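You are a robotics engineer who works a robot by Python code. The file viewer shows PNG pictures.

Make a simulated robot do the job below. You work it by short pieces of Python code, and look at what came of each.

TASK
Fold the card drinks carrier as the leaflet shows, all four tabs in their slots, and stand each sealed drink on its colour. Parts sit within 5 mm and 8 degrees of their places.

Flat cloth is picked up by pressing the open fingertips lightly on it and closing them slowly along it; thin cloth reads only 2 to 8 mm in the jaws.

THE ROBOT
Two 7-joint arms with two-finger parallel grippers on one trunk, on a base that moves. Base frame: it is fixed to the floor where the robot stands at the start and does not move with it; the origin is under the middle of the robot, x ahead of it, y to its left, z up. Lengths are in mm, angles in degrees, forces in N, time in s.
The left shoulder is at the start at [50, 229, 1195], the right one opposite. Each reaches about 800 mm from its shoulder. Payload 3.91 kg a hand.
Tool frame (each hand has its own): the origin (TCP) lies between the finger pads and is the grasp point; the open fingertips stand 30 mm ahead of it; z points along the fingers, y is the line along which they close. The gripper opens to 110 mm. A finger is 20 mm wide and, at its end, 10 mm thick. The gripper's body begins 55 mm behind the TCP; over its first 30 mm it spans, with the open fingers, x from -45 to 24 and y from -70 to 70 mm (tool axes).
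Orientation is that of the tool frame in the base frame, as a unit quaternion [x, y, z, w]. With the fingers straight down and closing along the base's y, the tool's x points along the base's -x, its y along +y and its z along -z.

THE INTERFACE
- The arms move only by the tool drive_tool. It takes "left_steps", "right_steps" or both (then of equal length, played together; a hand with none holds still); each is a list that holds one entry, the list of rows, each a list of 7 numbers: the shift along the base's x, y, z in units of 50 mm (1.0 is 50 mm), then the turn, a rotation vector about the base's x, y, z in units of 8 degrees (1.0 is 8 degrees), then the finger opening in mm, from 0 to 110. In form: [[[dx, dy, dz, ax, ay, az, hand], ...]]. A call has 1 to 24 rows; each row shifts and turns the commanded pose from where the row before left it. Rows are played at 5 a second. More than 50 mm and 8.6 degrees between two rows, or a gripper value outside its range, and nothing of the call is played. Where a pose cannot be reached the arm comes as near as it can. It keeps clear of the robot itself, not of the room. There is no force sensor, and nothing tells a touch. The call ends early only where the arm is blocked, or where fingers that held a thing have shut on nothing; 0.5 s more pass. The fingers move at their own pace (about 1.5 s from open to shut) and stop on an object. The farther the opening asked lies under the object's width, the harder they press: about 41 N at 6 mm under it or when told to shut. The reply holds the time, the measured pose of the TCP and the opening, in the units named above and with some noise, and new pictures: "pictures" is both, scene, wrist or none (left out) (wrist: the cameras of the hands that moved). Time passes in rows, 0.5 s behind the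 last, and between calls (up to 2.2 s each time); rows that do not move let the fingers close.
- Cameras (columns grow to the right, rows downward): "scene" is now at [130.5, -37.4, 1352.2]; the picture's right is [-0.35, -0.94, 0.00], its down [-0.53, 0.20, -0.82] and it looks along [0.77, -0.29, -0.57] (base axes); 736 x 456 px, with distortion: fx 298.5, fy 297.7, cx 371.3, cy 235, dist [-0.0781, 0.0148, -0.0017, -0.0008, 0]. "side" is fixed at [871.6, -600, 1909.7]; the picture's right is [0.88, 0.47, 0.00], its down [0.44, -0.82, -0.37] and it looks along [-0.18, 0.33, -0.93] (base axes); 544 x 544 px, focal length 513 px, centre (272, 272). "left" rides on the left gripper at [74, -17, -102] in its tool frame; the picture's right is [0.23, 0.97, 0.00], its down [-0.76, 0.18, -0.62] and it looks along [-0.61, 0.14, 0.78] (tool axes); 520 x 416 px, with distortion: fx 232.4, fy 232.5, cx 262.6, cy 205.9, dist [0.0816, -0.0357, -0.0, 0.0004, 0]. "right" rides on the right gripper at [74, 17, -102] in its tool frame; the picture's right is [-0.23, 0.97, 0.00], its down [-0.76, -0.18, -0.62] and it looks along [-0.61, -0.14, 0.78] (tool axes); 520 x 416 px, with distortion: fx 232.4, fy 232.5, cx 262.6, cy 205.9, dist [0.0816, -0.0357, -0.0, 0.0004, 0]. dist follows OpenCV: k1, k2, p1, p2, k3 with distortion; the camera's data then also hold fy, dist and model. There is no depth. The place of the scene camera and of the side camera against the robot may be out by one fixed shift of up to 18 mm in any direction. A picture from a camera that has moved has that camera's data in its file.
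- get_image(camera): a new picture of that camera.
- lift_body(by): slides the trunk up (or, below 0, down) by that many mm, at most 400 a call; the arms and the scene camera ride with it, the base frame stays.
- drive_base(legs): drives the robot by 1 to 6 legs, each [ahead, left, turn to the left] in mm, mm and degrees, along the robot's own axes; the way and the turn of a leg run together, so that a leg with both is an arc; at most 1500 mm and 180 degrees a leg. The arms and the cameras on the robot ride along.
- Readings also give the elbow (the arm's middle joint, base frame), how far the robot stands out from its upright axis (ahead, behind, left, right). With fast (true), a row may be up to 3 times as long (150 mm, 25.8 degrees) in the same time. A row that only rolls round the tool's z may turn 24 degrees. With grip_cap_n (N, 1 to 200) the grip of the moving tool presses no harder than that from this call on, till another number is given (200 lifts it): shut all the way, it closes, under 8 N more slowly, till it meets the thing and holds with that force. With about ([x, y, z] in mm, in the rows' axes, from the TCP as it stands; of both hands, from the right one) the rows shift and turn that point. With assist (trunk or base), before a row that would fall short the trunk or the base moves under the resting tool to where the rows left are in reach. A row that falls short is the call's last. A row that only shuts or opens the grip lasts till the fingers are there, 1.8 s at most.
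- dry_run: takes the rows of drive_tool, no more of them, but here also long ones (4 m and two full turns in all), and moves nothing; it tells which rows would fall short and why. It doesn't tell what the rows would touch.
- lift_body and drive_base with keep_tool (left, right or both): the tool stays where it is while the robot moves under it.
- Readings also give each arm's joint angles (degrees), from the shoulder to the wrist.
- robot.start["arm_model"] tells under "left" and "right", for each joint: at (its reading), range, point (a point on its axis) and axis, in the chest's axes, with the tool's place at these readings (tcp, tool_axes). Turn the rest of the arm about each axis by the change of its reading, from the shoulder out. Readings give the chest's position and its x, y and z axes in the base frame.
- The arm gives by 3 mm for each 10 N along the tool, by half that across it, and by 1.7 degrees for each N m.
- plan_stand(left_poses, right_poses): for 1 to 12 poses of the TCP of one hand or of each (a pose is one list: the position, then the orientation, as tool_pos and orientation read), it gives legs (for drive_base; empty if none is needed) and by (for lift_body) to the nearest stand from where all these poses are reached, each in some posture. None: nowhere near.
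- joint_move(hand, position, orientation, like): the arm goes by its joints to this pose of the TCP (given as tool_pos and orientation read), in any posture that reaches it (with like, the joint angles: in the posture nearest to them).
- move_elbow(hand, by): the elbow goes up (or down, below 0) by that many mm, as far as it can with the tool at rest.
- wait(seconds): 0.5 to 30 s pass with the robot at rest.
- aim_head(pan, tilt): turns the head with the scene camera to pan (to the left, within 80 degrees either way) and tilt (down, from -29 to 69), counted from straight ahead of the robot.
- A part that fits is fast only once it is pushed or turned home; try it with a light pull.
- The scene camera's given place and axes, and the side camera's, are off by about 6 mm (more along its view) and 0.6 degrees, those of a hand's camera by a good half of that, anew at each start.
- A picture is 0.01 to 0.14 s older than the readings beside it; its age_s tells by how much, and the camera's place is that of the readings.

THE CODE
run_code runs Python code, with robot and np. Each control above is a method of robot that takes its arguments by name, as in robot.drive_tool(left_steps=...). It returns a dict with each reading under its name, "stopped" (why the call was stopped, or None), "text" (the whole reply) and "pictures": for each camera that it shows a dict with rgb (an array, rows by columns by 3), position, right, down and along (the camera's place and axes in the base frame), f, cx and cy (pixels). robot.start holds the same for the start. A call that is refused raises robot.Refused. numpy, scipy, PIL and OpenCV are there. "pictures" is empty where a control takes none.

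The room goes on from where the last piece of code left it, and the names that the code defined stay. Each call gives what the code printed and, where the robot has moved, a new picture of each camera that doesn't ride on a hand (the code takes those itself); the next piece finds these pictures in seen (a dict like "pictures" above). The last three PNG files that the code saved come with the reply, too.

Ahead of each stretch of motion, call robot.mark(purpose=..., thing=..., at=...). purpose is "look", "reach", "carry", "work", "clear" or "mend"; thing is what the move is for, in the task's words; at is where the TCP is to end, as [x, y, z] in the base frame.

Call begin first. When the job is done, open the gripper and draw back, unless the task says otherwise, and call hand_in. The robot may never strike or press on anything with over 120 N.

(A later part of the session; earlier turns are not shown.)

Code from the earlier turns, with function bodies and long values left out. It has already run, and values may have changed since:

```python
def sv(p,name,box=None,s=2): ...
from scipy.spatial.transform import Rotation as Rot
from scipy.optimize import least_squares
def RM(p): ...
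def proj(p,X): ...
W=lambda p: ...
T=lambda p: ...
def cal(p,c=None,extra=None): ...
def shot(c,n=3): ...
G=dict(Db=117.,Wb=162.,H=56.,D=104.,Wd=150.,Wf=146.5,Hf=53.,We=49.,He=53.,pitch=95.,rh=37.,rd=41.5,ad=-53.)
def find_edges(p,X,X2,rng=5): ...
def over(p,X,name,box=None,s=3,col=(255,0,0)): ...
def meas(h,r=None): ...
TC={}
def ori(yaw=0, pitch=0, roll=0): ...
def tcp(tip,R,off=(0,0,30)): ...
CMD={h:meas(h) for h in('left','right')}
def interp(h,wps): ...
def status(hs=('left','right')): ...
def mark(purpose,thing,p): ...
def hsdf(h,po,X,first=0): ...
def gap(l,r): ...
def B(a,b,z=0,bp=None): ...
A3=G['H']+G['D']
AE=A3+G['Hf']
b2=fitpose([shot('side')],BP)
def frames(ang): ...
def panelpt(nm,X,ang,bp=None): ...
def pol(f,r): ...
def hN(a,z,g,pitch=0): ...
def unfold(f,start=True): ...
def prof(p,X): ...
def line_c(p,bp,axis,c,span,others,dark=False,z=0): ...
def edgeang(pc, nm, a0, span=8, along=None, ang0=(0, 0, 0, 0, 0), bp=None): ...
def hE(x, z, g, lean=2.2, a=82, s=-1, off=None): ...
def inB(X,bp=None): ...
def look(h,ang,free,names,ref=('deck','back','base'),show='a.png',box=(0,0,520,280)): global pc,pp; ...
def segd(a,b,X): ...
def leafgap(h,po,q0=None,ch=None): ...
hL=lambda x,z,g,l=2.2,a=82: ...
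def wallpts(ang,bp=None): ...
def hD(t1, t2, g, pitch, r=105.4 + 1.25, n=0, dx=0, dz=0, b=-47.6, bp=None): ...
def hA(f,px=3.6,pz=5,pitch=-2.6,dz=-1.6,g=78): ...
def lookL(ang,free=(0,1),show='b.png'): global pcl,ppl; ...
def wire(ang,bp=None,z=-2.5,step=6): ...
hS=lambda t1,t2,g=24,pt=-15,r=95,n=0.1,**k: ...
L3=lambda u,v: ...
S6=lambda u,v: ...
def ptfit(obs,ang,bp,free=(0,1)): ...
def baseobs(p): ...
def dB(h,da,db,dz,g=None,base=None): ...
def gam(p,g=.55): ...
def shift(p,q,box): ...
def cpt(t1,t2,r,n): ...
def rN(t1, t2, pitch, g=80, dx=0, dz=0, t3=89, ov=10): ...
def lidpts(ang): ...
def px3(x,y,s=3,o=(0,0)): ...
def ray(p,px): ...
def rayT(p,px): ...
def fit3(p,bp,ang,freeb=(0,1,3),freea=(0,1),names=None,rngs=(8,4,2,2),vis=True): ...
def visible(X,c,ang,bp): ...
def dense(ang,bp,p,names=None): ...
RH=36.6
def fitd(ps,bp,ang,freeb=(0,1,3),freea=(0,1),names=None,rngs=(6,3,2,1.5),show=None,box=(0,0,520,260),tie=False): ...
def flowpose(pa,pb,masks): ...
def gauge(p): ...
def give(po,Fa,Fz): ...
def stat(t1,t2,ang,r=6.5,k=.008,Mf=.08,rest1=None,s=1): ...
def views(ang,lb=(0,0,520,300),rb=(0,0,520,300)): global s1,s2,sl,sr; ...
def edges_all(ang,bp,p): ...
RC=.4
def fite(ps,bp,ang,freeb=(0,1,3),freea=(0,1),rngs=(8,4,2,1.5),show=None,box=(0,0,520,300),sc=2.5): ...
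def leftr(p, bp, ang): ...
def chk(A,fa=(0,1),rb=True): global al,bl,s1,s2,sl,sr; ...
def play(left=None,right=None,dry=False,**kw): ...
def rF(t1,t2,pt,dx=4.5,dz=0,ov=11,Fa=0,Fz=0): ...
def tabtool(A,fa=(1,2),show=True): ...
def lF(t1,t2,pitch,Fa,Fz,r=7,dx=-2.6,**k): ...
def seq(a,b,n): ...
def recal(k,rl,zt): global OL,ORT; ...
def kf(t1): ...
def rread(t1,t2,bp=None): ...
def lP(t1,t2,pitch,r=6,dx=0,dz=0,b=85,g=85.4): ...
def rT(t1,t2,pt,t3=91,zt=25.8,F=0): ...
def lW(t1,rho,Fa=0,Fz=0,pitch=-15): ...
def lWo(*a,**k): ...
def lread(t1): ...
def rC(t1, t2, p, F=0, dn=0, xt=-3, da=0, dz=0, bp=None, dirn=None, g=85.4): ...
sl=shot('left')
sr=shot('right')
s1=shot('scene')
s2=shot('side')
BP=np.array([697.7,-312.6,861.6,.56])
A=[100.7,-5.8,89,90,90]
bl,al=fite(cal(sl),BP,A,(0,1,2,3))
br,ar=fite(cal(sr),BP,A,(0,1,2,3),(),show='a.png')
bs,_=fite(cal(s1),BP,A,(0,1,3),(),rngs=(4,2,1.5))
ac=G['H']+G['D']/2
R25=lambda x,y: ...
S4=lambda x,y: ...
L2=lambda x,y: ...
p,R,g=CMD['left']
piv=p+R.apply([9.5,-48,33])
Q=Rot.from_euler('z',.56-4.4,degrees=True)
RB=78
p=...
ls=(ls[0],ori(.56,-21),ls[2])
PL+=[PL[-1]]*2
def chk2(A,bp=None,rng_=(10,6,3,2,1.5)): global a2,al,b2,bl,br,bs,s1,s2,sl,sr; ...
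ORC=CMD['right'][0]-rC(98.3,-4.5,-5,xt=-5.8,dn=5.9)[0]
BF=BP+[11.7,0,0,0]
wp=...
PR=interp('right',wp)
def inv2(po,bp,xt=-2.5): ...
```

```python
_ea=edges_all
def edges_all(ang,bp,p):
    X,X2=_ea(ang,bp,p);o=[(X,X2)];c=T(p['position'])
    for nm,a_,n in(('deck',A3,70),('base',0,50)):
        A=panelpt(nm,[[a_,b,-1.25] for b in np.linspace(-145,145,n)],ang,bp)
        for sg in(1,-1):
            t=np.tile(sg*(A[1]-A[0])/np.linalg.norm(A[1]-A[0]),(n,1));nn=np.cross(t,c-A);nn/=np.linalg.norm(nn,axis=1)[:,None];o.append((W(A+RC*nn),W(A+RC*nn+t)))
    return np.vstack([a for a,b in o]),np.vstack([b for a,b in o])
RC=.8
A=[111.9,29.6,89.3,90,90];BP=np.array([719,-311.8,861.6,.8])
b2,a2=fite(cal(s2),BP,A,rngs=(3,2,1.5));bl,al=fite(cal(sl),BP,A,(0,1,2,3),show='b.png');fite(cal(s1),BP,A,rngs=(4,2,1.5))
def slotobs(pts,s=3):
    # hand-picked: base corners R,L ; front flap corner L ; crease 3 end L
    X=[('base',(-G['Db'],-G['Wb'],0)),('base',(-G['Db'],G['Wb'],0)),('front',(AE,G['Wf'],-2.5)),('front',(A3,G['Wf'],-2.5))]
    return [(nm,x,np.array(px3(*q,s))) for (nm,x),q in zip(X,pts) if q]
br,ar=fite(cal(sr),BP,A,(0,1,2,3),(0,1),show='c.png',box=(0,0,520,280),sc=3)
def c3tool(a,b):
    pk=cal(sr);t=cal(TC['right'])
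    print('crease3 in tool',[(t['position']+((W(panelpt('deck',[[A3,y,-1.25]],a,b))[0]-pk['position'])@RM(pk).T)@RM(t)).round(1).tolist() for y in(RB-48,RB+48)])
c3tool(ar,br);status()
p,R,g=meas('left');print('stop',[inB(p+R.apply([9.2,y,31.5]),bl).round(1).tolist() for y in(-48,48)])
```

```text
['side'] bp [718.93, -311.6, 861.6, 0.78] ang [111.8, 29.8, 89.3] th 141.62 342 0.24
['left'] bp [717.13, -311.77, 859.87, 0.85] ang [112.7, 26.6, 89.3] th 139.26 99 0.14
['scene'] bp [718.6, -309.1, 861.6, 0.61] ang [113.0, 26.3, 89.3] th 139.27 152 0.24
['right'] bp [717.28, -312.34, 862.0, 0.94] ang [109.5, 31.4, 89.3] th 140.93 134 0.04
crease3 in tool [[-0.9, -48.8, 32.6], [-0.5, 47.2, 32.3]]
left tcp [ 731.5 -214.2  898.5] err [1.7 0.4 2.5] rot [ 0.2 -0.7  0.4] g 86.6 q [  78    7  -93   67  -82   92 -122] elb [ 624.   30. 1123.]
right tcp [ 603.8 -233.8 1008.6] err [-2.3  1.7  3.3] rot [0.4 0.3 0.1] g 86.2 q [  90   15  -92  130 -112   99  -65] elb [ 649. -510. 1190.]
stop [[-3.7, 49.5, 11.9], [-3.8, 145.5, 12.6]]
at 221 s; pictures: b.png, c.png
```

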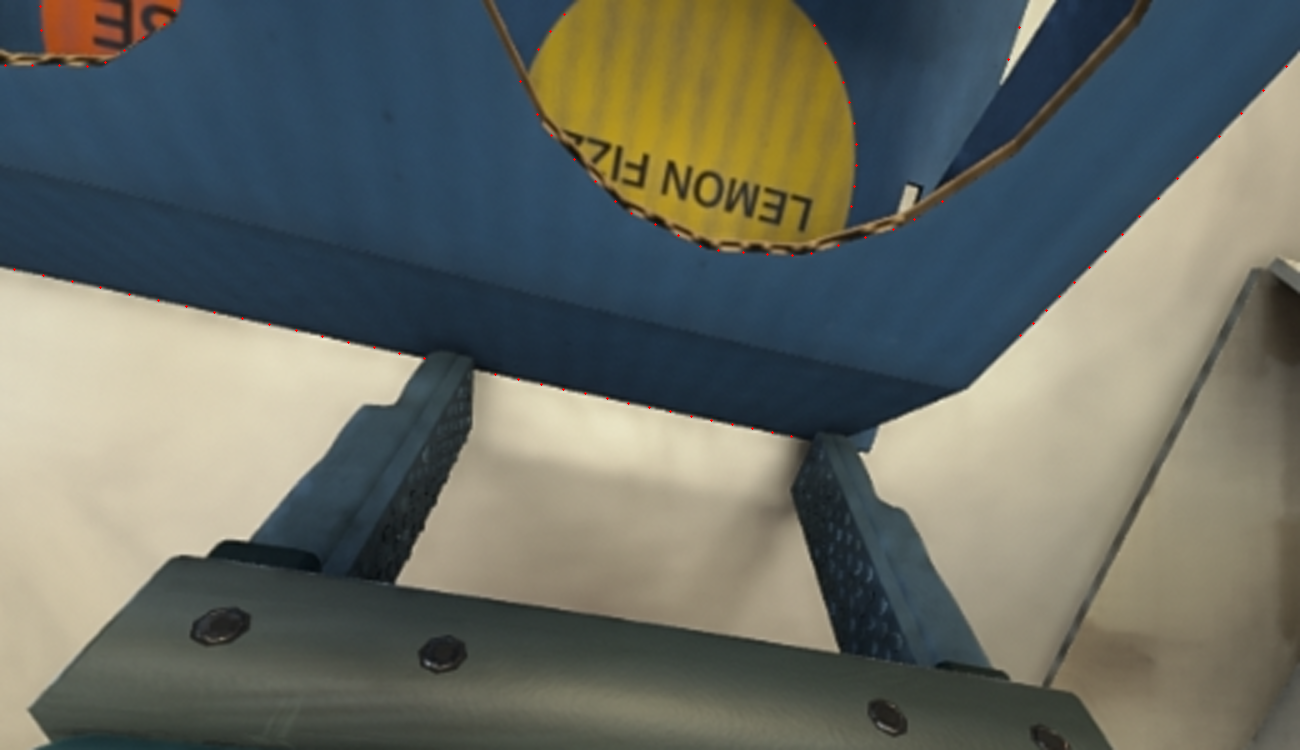

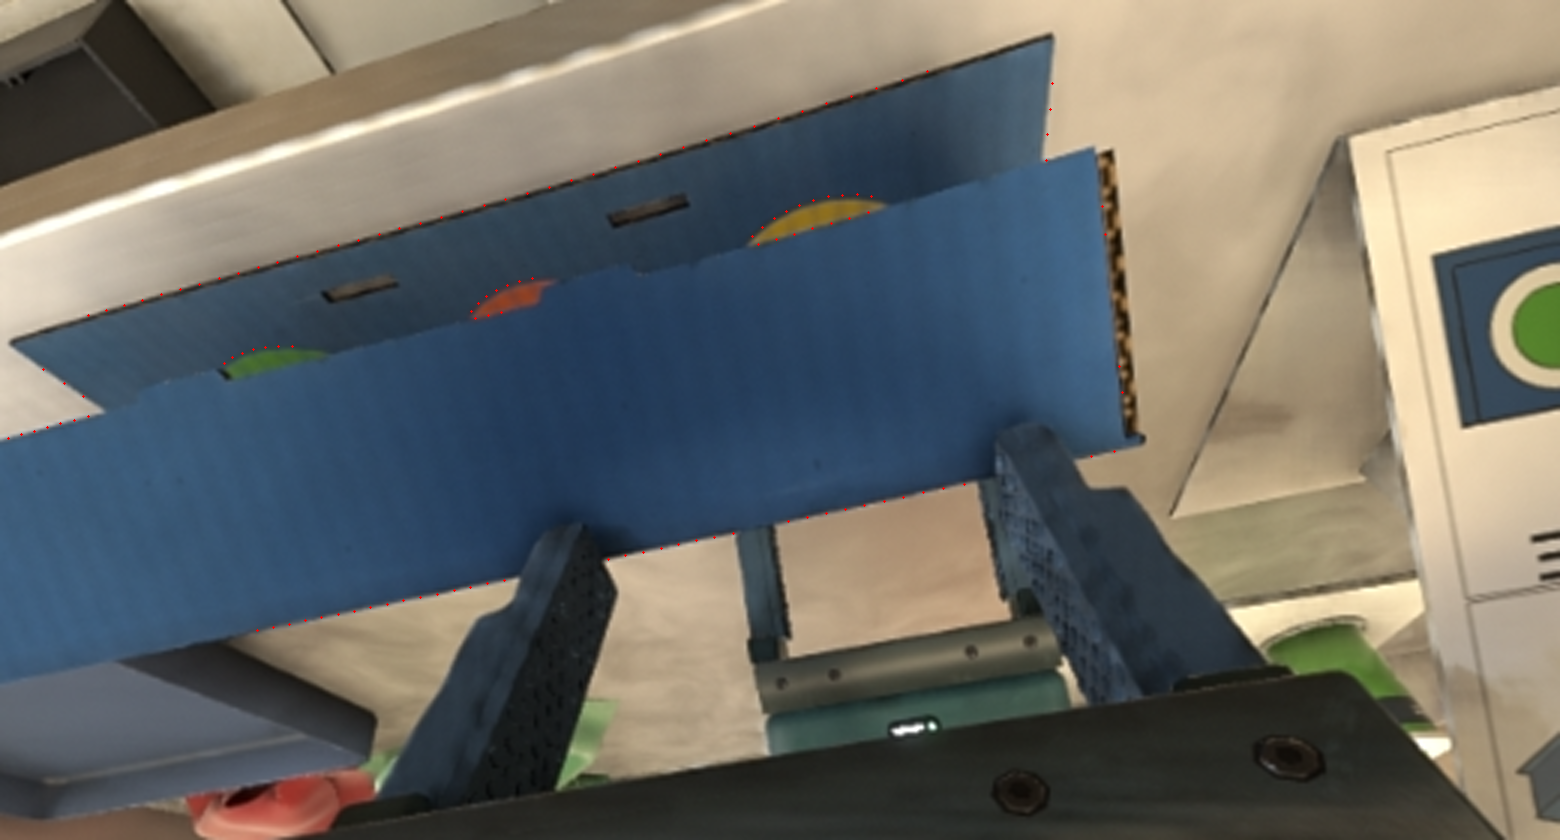

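```python
BP=np.array([718.4,-311.9,861.6,.8]);RB=float(inB(CMD['right'][0])[1])
_rC=rC
def rC(t1,t2,p,F=0,dn=0,xt=-.7,da=0,dz=0,dirn=None,g=85.4):
    R=ori(.6,p);x,z=cpt(t1,t2,G['D'],0)
    po=(tcp(B(x+da,RB,z+dz)+ORC,R,(xt,0,32.5+dn)),R,g)
    d=-np.array([x,z])/np.hypot(x,z) if dirn is None else np.array([-np.cos(np.radians(dirn)),-np.sin(np.radians(dirn))])
    return give(po,F*d[0],F*d[1])
ORC=np.zeros(3);ORC=CMD['right'][0]-rC(111.5,29,23,13)[0];print(ORC)
L0=CMD['left'];lb_=lambda t1:dB('left',15*(np.cos(np.radians(t1))-np.cos(np.radians(112))),0,0,base=L0)
PR=interp('right',[rC(102,49,30,13.5,dirn=138)+(4,),rC(93,72,37,13,dirn=149)+(5,)]);PL=interp('left',[lb_(102)+(4,),lb_(93)+(5,)])
assert np.abs(ORC).max()<4
mark('work','card drinks carrier',PR[-1][0])
play(left=PL,right=PR)
def chk2(A,fr=(0,1)):
    global sl,sr,s1,s2,bl,al,br,ar,b2,a2
    sl=shot('left');sr=shot('right');s1=shot('scene');s2=shot('side')
    b2,a2=fite(cal(s2),BP,A,rngs=(6,3,2,1.5));bl,al=fite(cal(sl),b2,a2,(0,1,2,3));br,ar=fite(cal(sr),b2,al,(0,1,2,3),fr);c3tool(ar,br)
    p,R,g=meas('left');print('stop',[inB(p+R.apply([9.2,y,31.5]),bl).round(1).tolist() for y in(-48,48)])
    sv(s1,'a.png',(370,220,690,440),3);sv(sl,'b.png',(0,0,520,260),2);over(cal(sr),wire(ar,br),'c.png',(0,0,520,280),3)
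chk2([93,72,89.3,90,90])
```

```text
[ 1.2 -0.2  0.1]
left tcp [ 736.1 -214.   896.5] err [1.4 0.6 0.5] rot [ 0.3 -0.4  0.1] g 86.6 q [  78    6  -93   65  -82   92 -123] elb [ 629.   24. 1123.]
right tcp [ 594.4 -234.2  965.6] err [-2.4  1.3 -0.4] rot [0.3 0.4 0.3] g 86.0 q [  93    7 -108  134 -128   99  -49] elb [ 657. -468. 1202.]
['side'] bp [719.33, -312.76, 861.6, 0.73] ang [92.2, 74.3, 89.3] th 166.42 300 0.02
['left'] bp [717.52, -313.25, 860.01, 0.77] ang [92.6, 73.8, 89.3] th 166.43 113 0.22
['right'] bp [721.27, -312.1, 862.94, 1.11] ang [104.9, 54.7, 89.3] th 159.59 137 0.29
crease3 in tool [[-0.2, -49.0, 19.8], [-0.1, 47.0, 19.5]]
stop [[0.1, 51.2, 9.9], [0.3, 147.2, 10.6]]
at 223 s; pictures: scene, side, a.png, b.png, c.png
```

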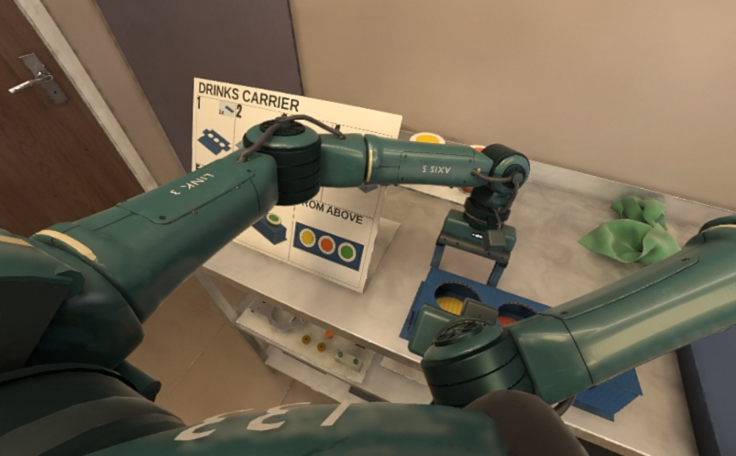

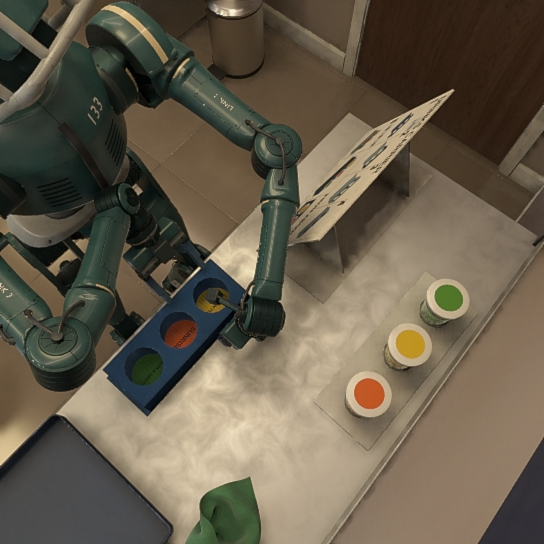

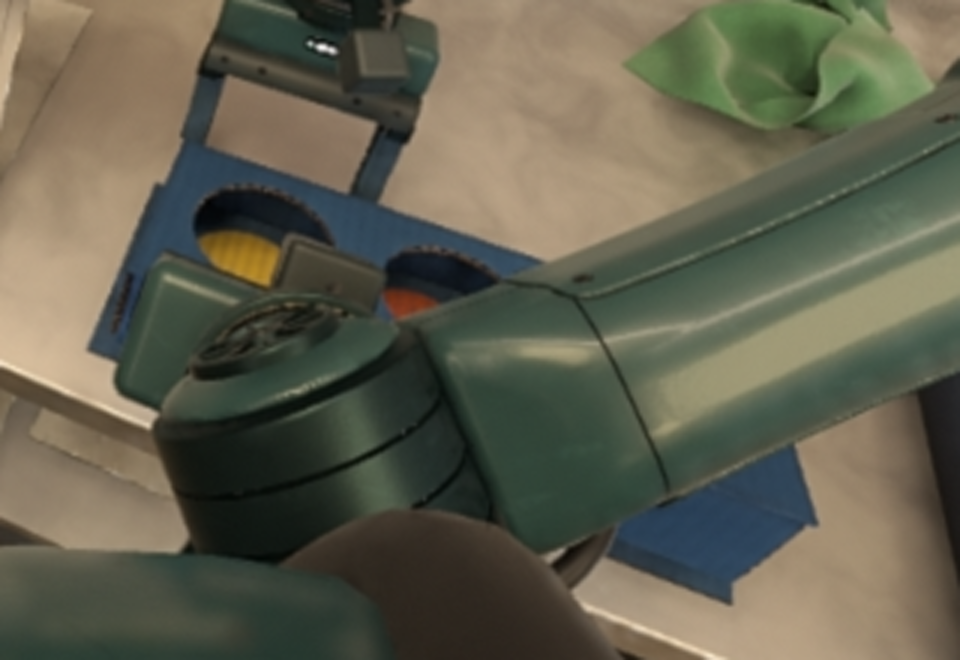

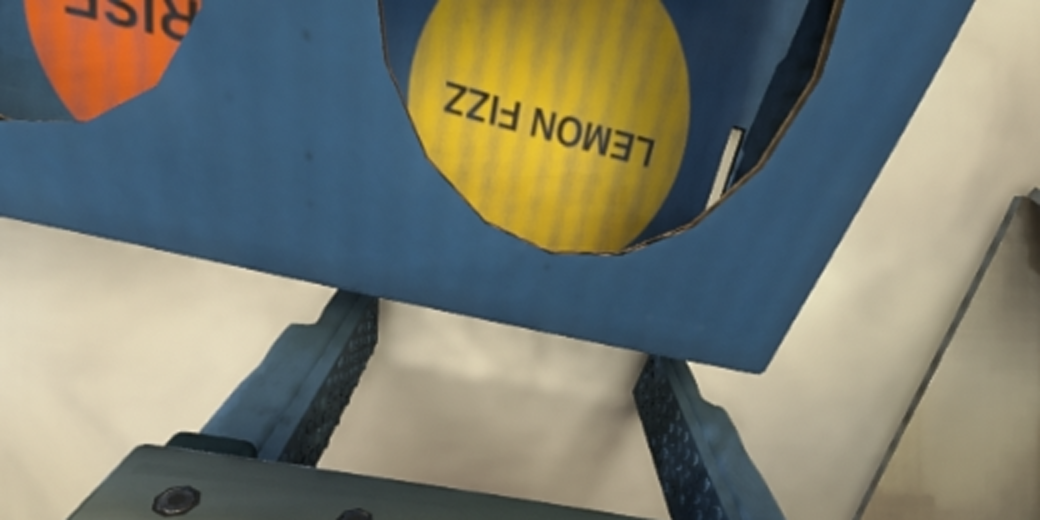

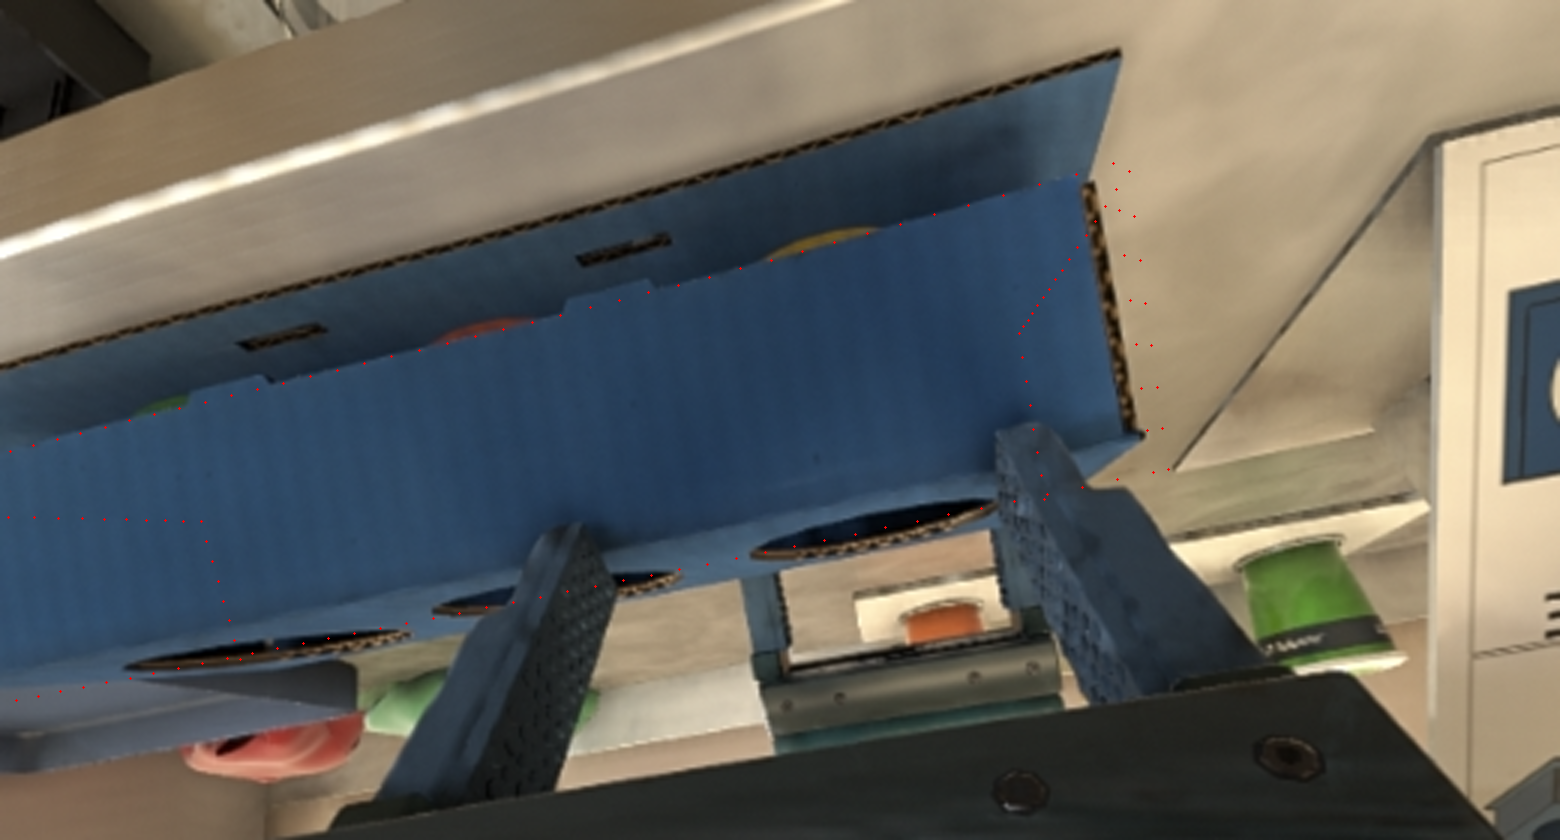

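```python
def edges_all(ang,bp,p):
    X,X2=_ea(ang,bp,p);o=[(X,X2)];c=T(p['position']);F=frames(ang);cb=inB(c,bp);out=lambda nm:((cb-F[nm][1])@F[nm][0])[2]<-1.25
    for nm,a_,n,use in(('deck',A3,70,out('deck')!=out('front')),('base',0,50,True)):
        A=panelpt(nm,[[a_,b,-1.25] for b in np.linspace(-145,145,n)],ang,bp)
        for sg in(1,-1):
            t=np.tile(sg*(A[1]-A[0])/np.linalg.norm(A[1]-A[0]),(n,1));nn=np.cross(t,c-A);nn/=np.linalg.norm(nn,axis=1)[:,None];P=A+RC*nn+(0 if use else np.array([0,0,5000.]));o.append((W(P),W(P+t)))
    return np.vstack([a for a,b in o]),np.vstack([b for a,b in o])
br,ar=fite(cal(sr),b2,al,(0,1,2,3),(1,2),rngs=(4,2,1.5));c3tool(ar,br)
BP=np.array([718.7,-312.5,861.6,.8]);RB=float(inB(CMD['right'][0])[1])
ORC=np.zeros(3);ORC=CMD['right'][0]-rC(92.5,73.7,37,11,dirn=149)[0];print(ORC)
PR=interp('right',[rC(91,81,39,11,dirn=153)+(2,),rC(90.2,86.3,40,11,dirn=155)+(3,)]);PL=interp('left',[lb_(90.2)+(5,)])
assert np.abs(ORC).max()<4
mark('work','card drinks carrier',PR[-1][0])
play(left=PL,right=PR)
chk2([90.2,86.3,89.3,90,90],(1,2))
sv((255*(sr['rgb']/255)**.7).astype('u1'),'a.png',(40,70,280,170),6)
```

```text
['right'] bp [722.38, -316.69, 862.21, 1.4] ang [92.6, 72.2, 83.6] th 164.85 95 0.26
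crease3 in tool [[-3.0, -54.1, 32.1], [-2.5, 41.9, 31.5]]
[ 1.5 -0.2  1.8]
left tcp [ 736.2 -213.5  896.9] err [0.7 1.1 0.9] rot [ 0.3 -0.7  0.4] g 86.6 q [  78    6  -93   65  -82   92 -123] elb [ 629.   24. 1123.]
right tcp [ 592.2 -234.5  949. ] err [-2.8  1.   2.5] rot [0.2 0.6 0.3] g 86.0 q [  95    3 -115  134 -132   98  -43] elb [ 654. -448. 1206.]
['side'] bp [719.33, -312.77, 861.6, 0.81] ang [89.7, 85.3, 89.3] th 174.98 285 0.22
['left'] bp [717.2, -313.46, 859.66, 0.75] ang [90.7, 85.2, 89.3] th 175.96 111 0.19
['right'] bp [716.9, -313.65, 855.79, 1.01] ang [90.7, 74.3, 83.8] th 165.04 92 0.3
crease3 in tool [[-8.5, -49.6, 22.1], [-8.3, 46.4, 21.7]]
stop [[0.8, 51.9, 10.5], [0.6, 147.9, 11.3]]
at 224 s; pictures: scene, side, b.png, c.png, a.png
```

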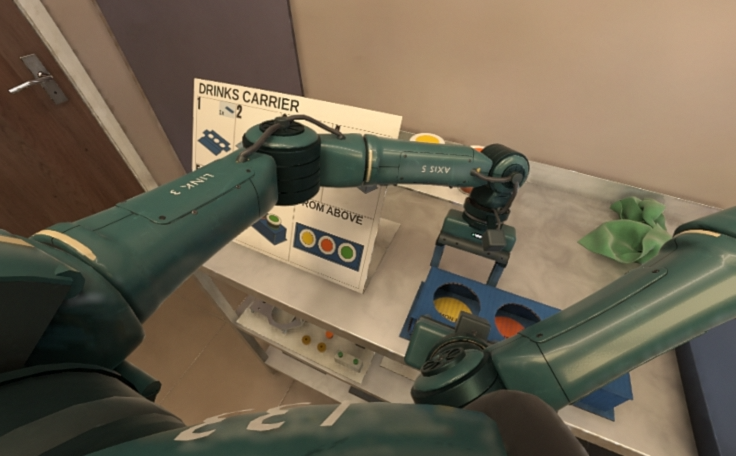

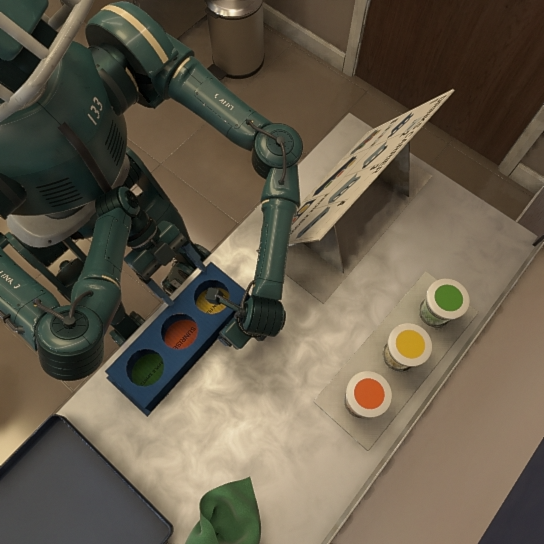

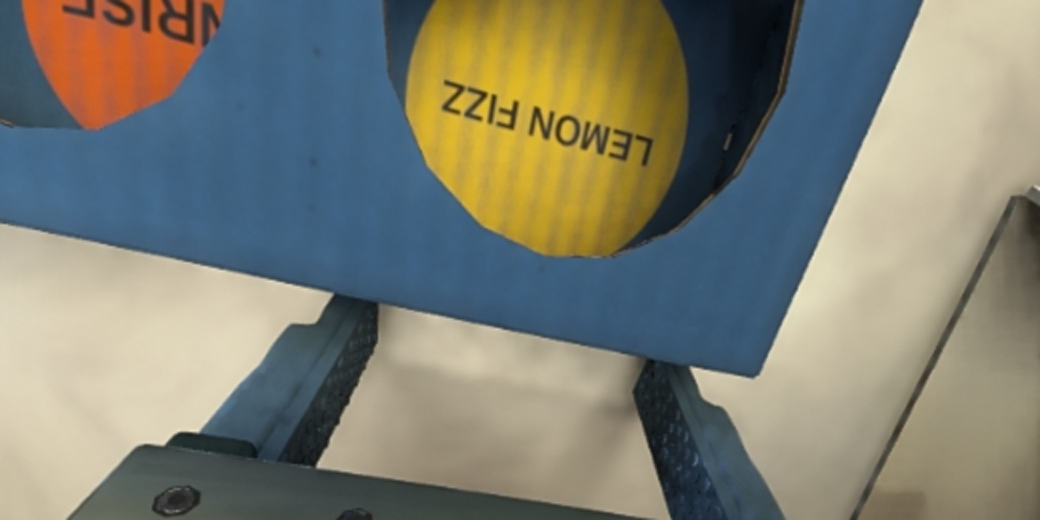

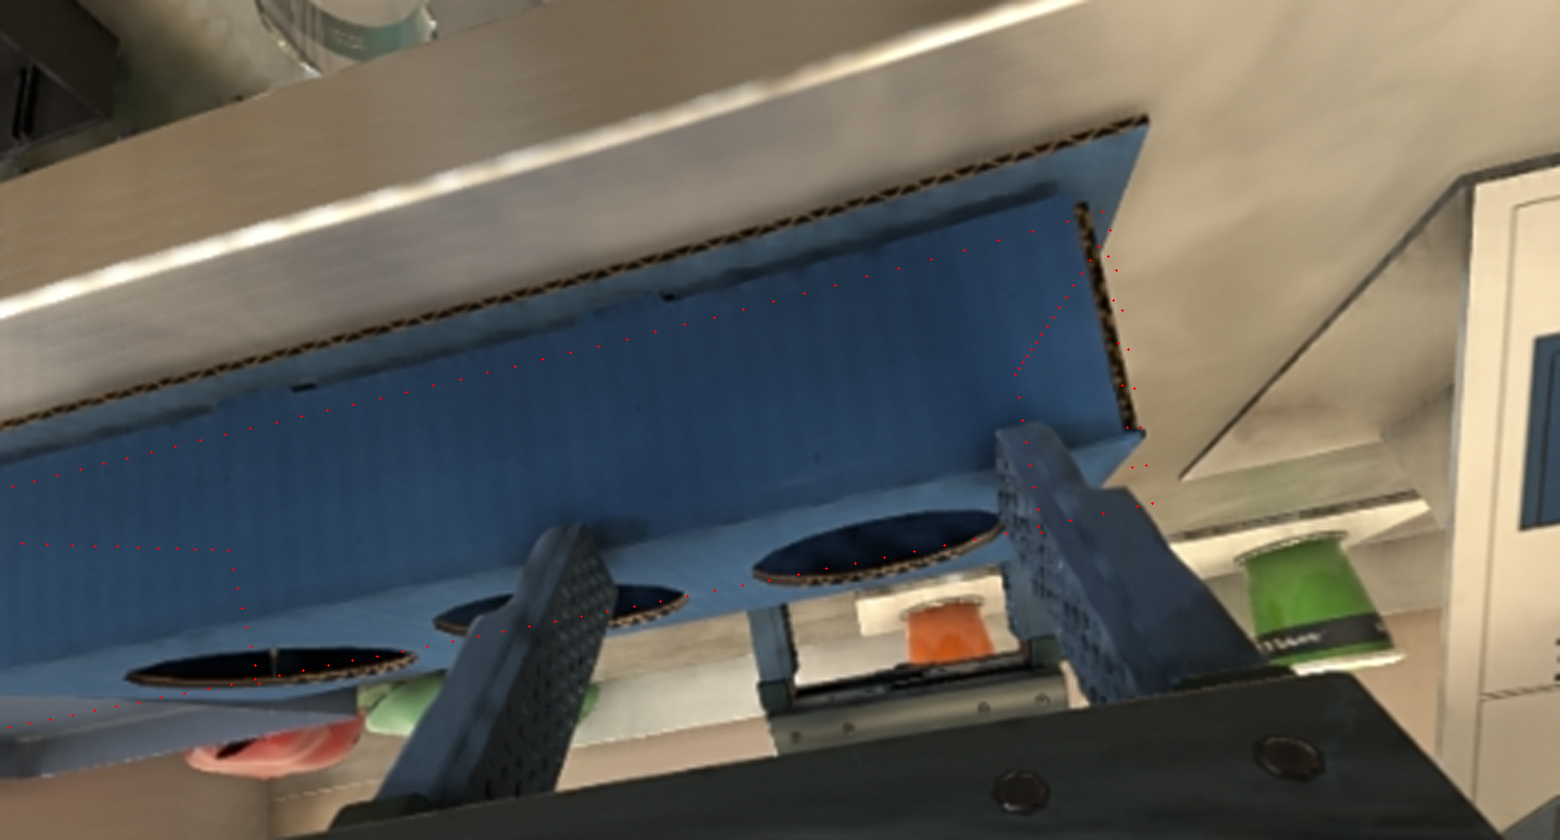

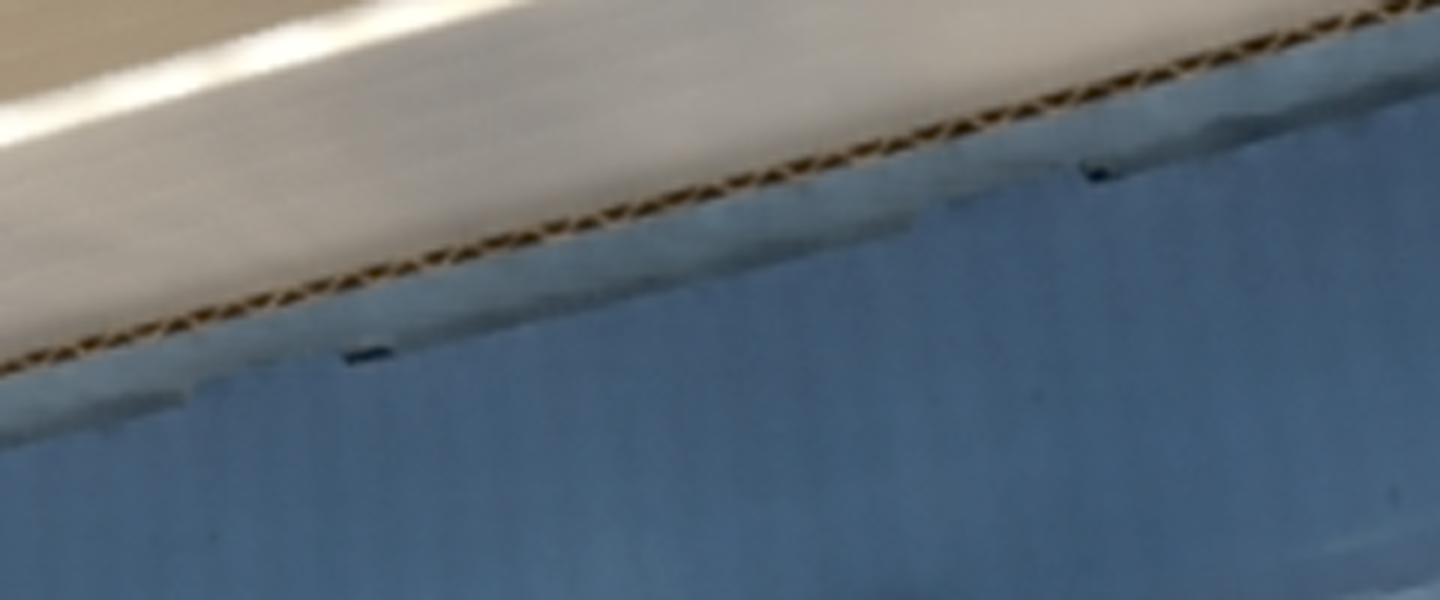

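```python
A=[90.3,85.3,89.3,90,90]
_fe=find_edges
br,_=fite(cal(sr),BP,A,(0,1,2,3),(),rngs=(3,2,1.5))
g_=dict(cal(sr));g_['rgb']=(255*(sr['rgb']/255)**.7).astype('u1')
sv(g_,'a.png',(335,30,395,90),16);sv(g_,'b.png',(340,120,400,170),16)
over(g_,np.vstack([wire(A,br,step=2),edges_all(A,br,g_)[0]]),'c.png',(0,20,420,250),3.6)
```

```text
['right'] bp [707.02, -313.78, 865.7, 3.04] ang [90.3, 85.3, 89.3] th 175.6 74 0.61
at 224 s; pictures: a.png, b.png, c.png
```

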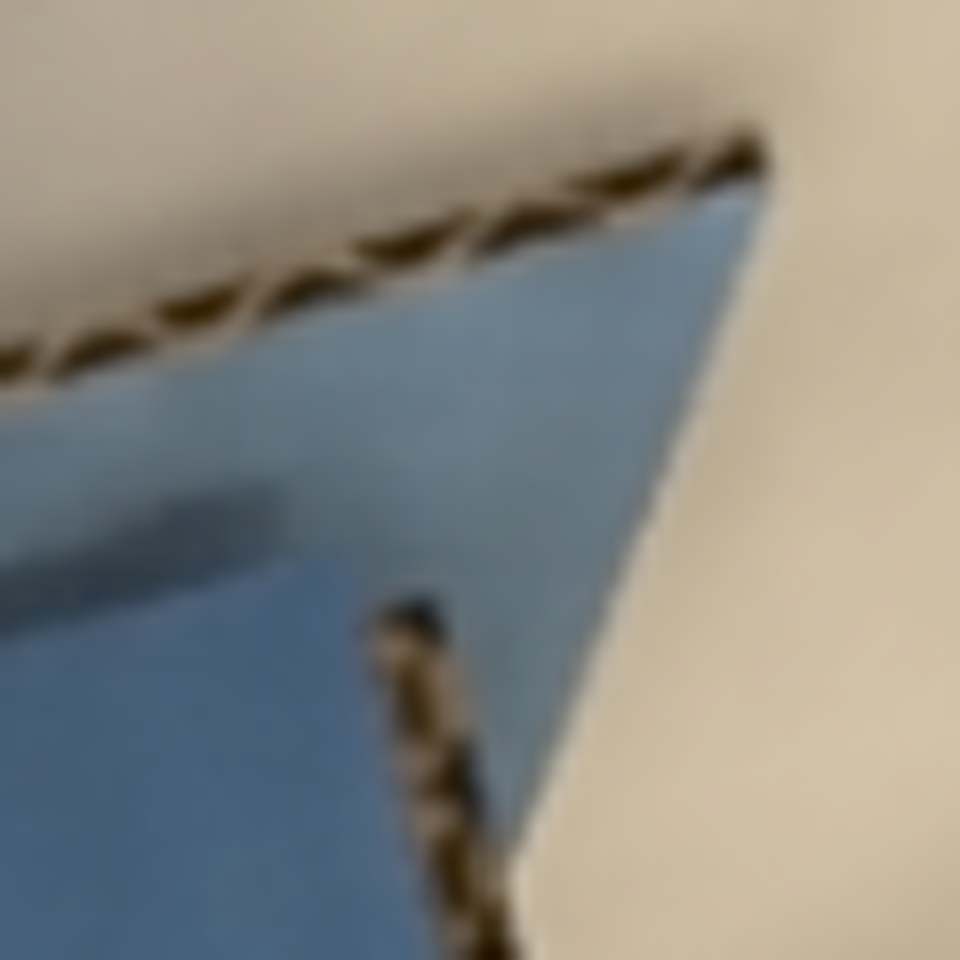

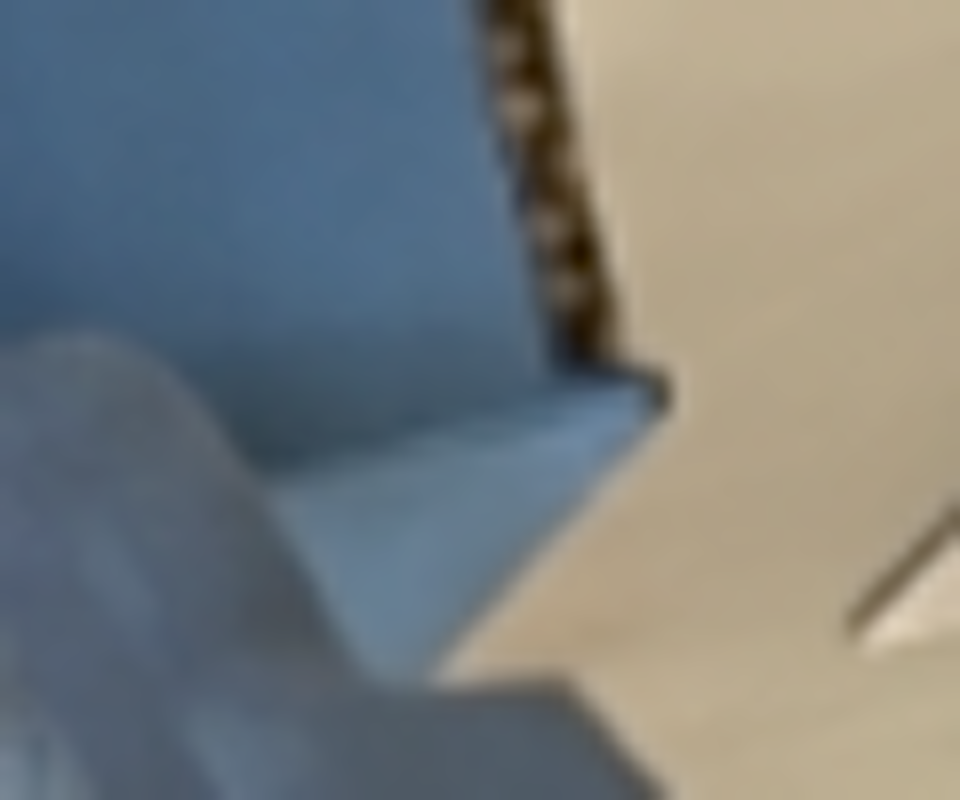

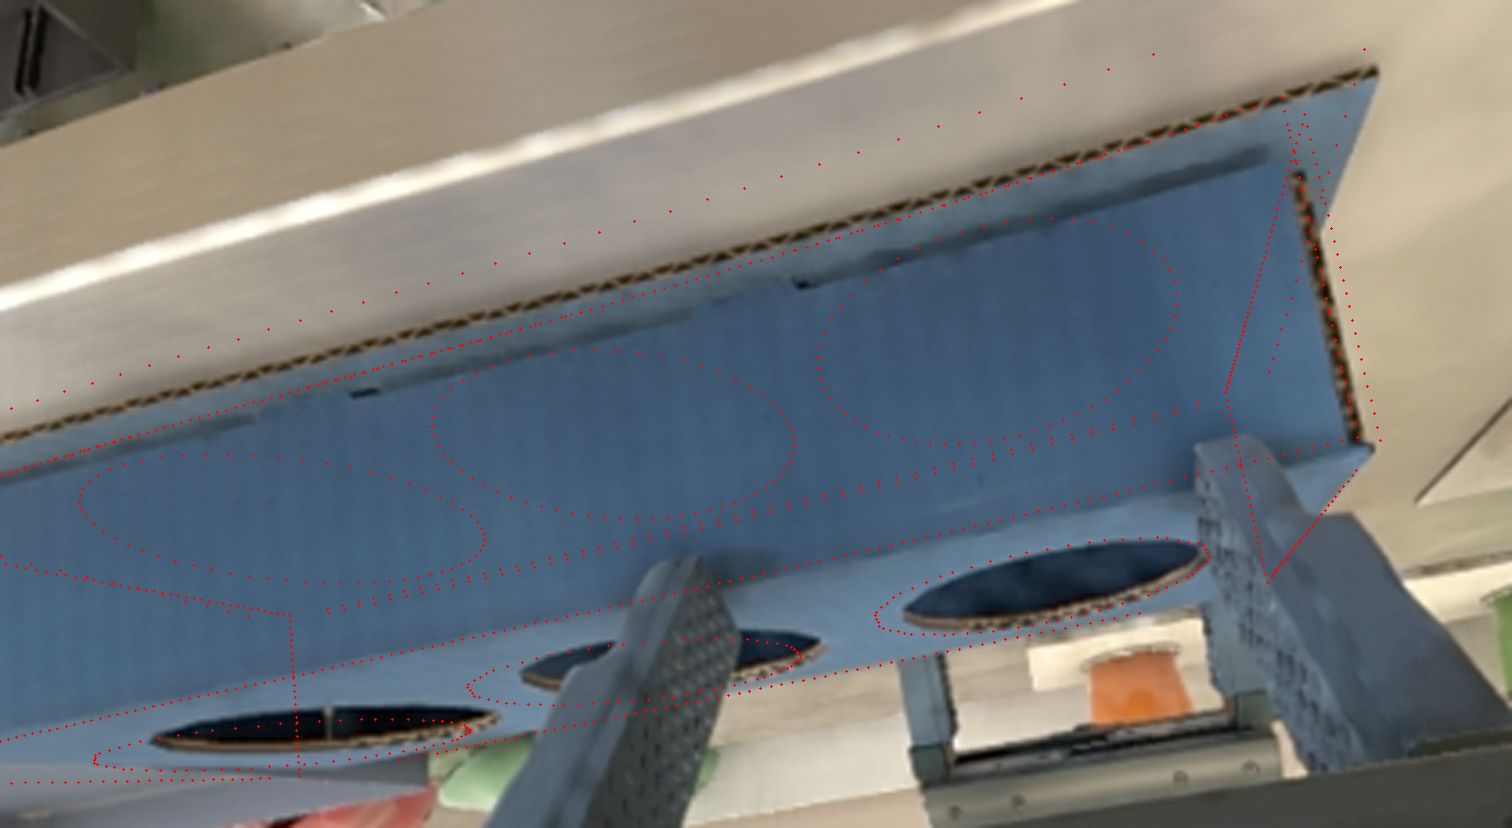

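```python
def pfit(p,pts,lines,A,bp,free=(0,1,2,3),prior=(1,1,50,50)):
    A=np.array(A,float)
    def un(x):
        a=A.copy();a[list(free)]+=x[6:];return cal(p,extra=x[:6]),a
    def f(x):
        c,a=un(x);o=[(proj(c,W(panelpt(nm,[X],a,bp)))[0]-uv)/.4 for nm,X,uv in pts]
        for nm,X1,X2,uv in lines:
            o_,d=rayT(c,uv);P,Q=panelpt(nm,[X1,X2],a,bp);n=np.cross(Q-P,d);o.append([(o_-P)@n/np.linalg.norm(n)/.3])
        return np.concatenate(o+[x[:6]/[3,3,3,1,1,1],x[6:]/np.array(prior)])
    s=least_squares(f,np.zeros(6+len(free)),loss='soft_l1');c,a=un(s.x)
    print('cam',s.x[:6].round(2).tolist(),'ang',a.round(1).tolist(),'sd',np.sqrt(np.diag(np.linalg.inv(s.jac.T@s.jac)))[6:].round(1),'res',np.abs(s.fun[:2*len(pts)]*.4).reshape(-1,2).max(1).round(1))
    print('front tab',inB(panelpt('front',[[AE+2.3,47.6,-1.25]],a,bp),bp)[0],'end tab',inB(panelpt('endL',[[ac,205.8,-1.25]],a,bp),bp)[0]);return c,a
Za=lambda x,y:np.array(px3(x,y,16,(335,30)));Zb=lambda x,y:np.array(px3(x,y,16,(340,120)));Zc=lambda x,y:np.array(px3(x,y,3.6,(0,20)));Zd=lambda x,y:np.array(px3(x,y,6,(40,70)))
pt=G['pitch']
pts=[('base',(-G['Db'],G['Wb'],0),Za(772,180)),('front',(AE,147.2,-2.5),Za(345,553)),('endL',(ac+49.6,203.5,-2.5),Za(437,590)),('deck',(A3,150.2,-2.5),Zb(672,405)),
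('deck',(ac,-pt-RH,-2.5),Zc(152,740)),('deck',(ac,-pt+RH,-2.5),Zc(499,716)),('deck',(ac,-RH,-2.5),Zc(521,677)),('deck',(ac,RH,-2.5),Zc(824,645)),('deck',(ac,pt-RH,-2.5),Zc(903,614)),
('base',(-107.5,-35.5,0),Zd(392,346)),('front',(AE+2.3,-57.6,-2.5),Zd(197,385)),('front',(AE+2.3,37.6,-2.5),Zd(922,208))]
BE=((-G['Db'],-100,0),(-G['Db'],100,0));FE=((AE,-100,-2.5),(AE,100,-2.5));DE=((G['H'],-100,-2.5),(G['H'],100,-2.5))
lines=[('base',)+BE+(Zd(0,385),),('base',)+BE+(Zd(1400,18),),('front',)+FE+(Zd(0,450),),('front',)+FE+(Zd(700,282),),('front',)+FE+(Zd(1430,94),),('deck',)+DE+(Zc(1000,641),),('deck',)+DE+(Zc(500,742),)]
c,a=pfit(sr,pts,lines,A,BP);c=dict(c);c['rgb']=g_['rgb']
over(c,np.vstack([wire(a,BP,step=2),edges_all(a,BP,c)[0]]),'c.png',(0,20,420,250),3.6)
```

```text
cam [-2.41, -2.51, -2.79, -0.13, 0.34, 0.28] ang [93.2, 84.1, 90.5, 90.1, 90.0] sd [0.5 0.7 0.6 0.4] res [ 0.3  0.7  0.2  0.3 17.5  8.3  7.6  1.7  2.2  0.7  0.1  0.3]
front tab [-110.5   47.6    2.9] end tab [-58.3 150.1   0.6]
at 224 s; pictures: c.png
```

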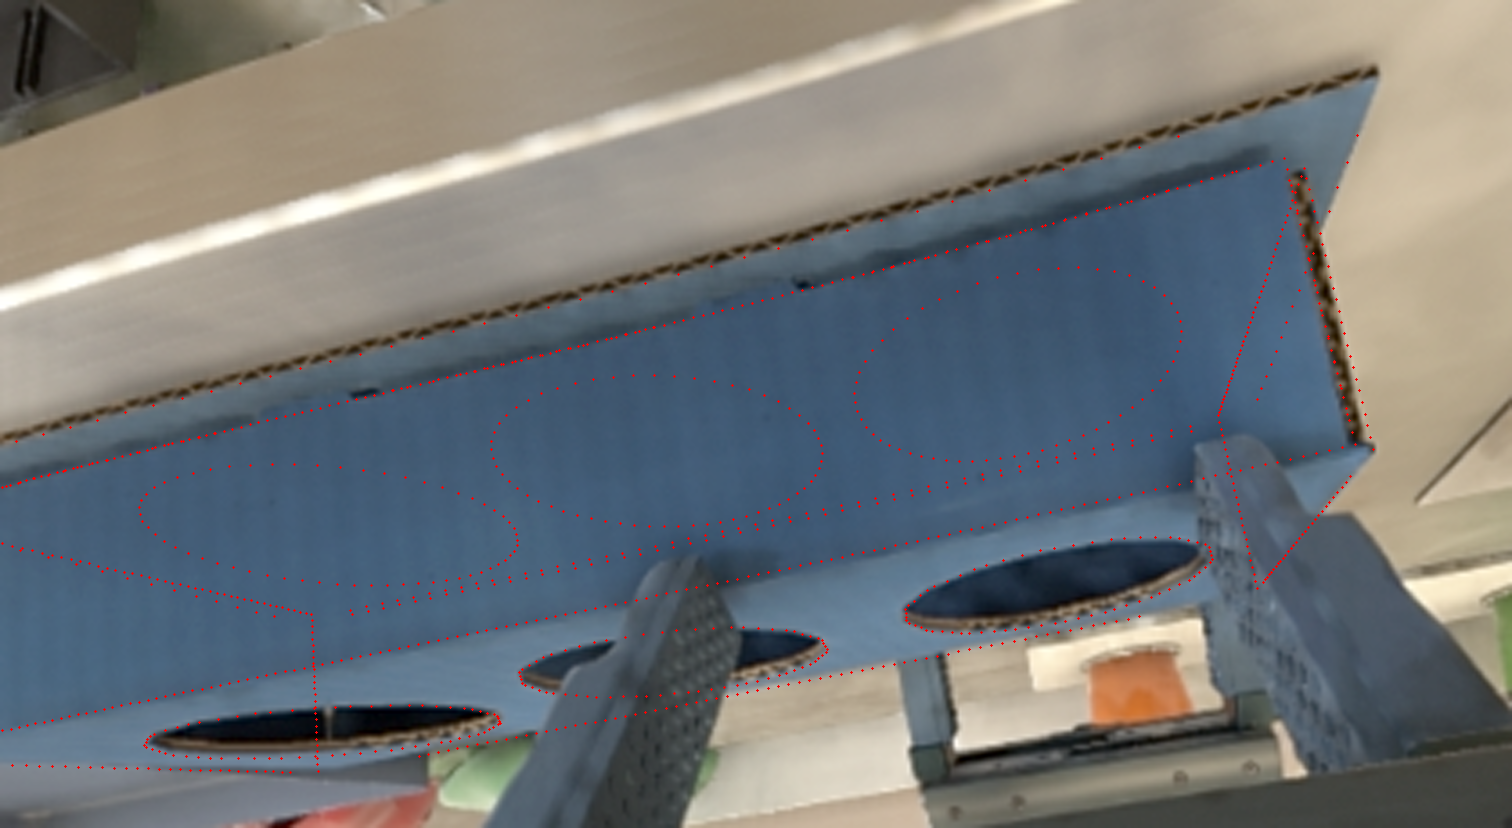

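```python
pts2=[q for q in pts if not(q[0]=='deck' and q[1][0]==ac)];pfit(sr,pts2,lines,A,BP)
ORC=np.zeros(3);ORC=CMD['right'][0]-rC(90.5,84.8,40,12,dirn=155)[0];print(ORC)
PR=interp('right',[rC(87,90,40,13,dirn=158)+(5,)]);print(inB(PR[-1][0])-inB(CMD['right'][0]))
mark('work','card drinks carrier',PR[-1][0])
play(right=PR);status(('left',))
def chk3(A):
    global sl,sr,s1,s2,bl,al,b2,a2,g_
    sl=shot('left');sr=shot('right');s1=shot('scene');s2=shot('side')
    b2,a2=fite(cal(s2),BP,A,rngs=(4,2,1.5));bl,al=fite(cal(sl),b2,a2,(0,1,2,3))
    g_=(255*(sr['rgb']/255)**.7).astype('u1');sv(g_,'a.png',(40,70,280,170),6);sv(g_,'c.png',(0,20,420,250),3.6)
    sv((255*(sl['rgb']/255)**.45).astype('u1'),'b.png',(300,20,420,130),8)
chk3([87,90,90,90,90])
```

```text
cam [-2.62, -2.92, -3.2, -0.31, 0.32, 0.41] ang [92.7, 84.6, 89.6, 89.9, 90.0] sd [0.5 0.6 0.5 0.4] res [0.1 1.2 0.1 0.5 0.3 0.3 0.3]
front tab [-110.9   47.6    2.9] end tab [-57.8 150.3   0.6]
[ 1.3 -0.2 -0.2]
[ 3.5 -0.  -3.2]
right tcp [ 593.6 -234.   945.4] err [-4.8  1.5  2. ] rot [0.2 0.6 0.3] g 85.9 q [  94    3 -116  133 -132   97  -43] elb [ 655. -449. 1207.]
left tcp [ 738.  -213.4  896.3] err [2.6 1.1 0.3] rot [ 0.3 -0.7  0.3] g 86.5 q [  78    6  -93   65  -82   92 -123] elb [ 625.   25. 1128.]
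['side'] bp [720.22, -312.63, 861.6, 0.79] ang [88.9, 88.1, 90.0] th 177.07 281 0.19
['left'] bp [718.66, -311.93, 859.51, 0.92] ang [90.2, 87.4, 90.0] th 177.56 113 0.19
at 226 s; pictures: scene, side, a.png, c.png, b.png
```

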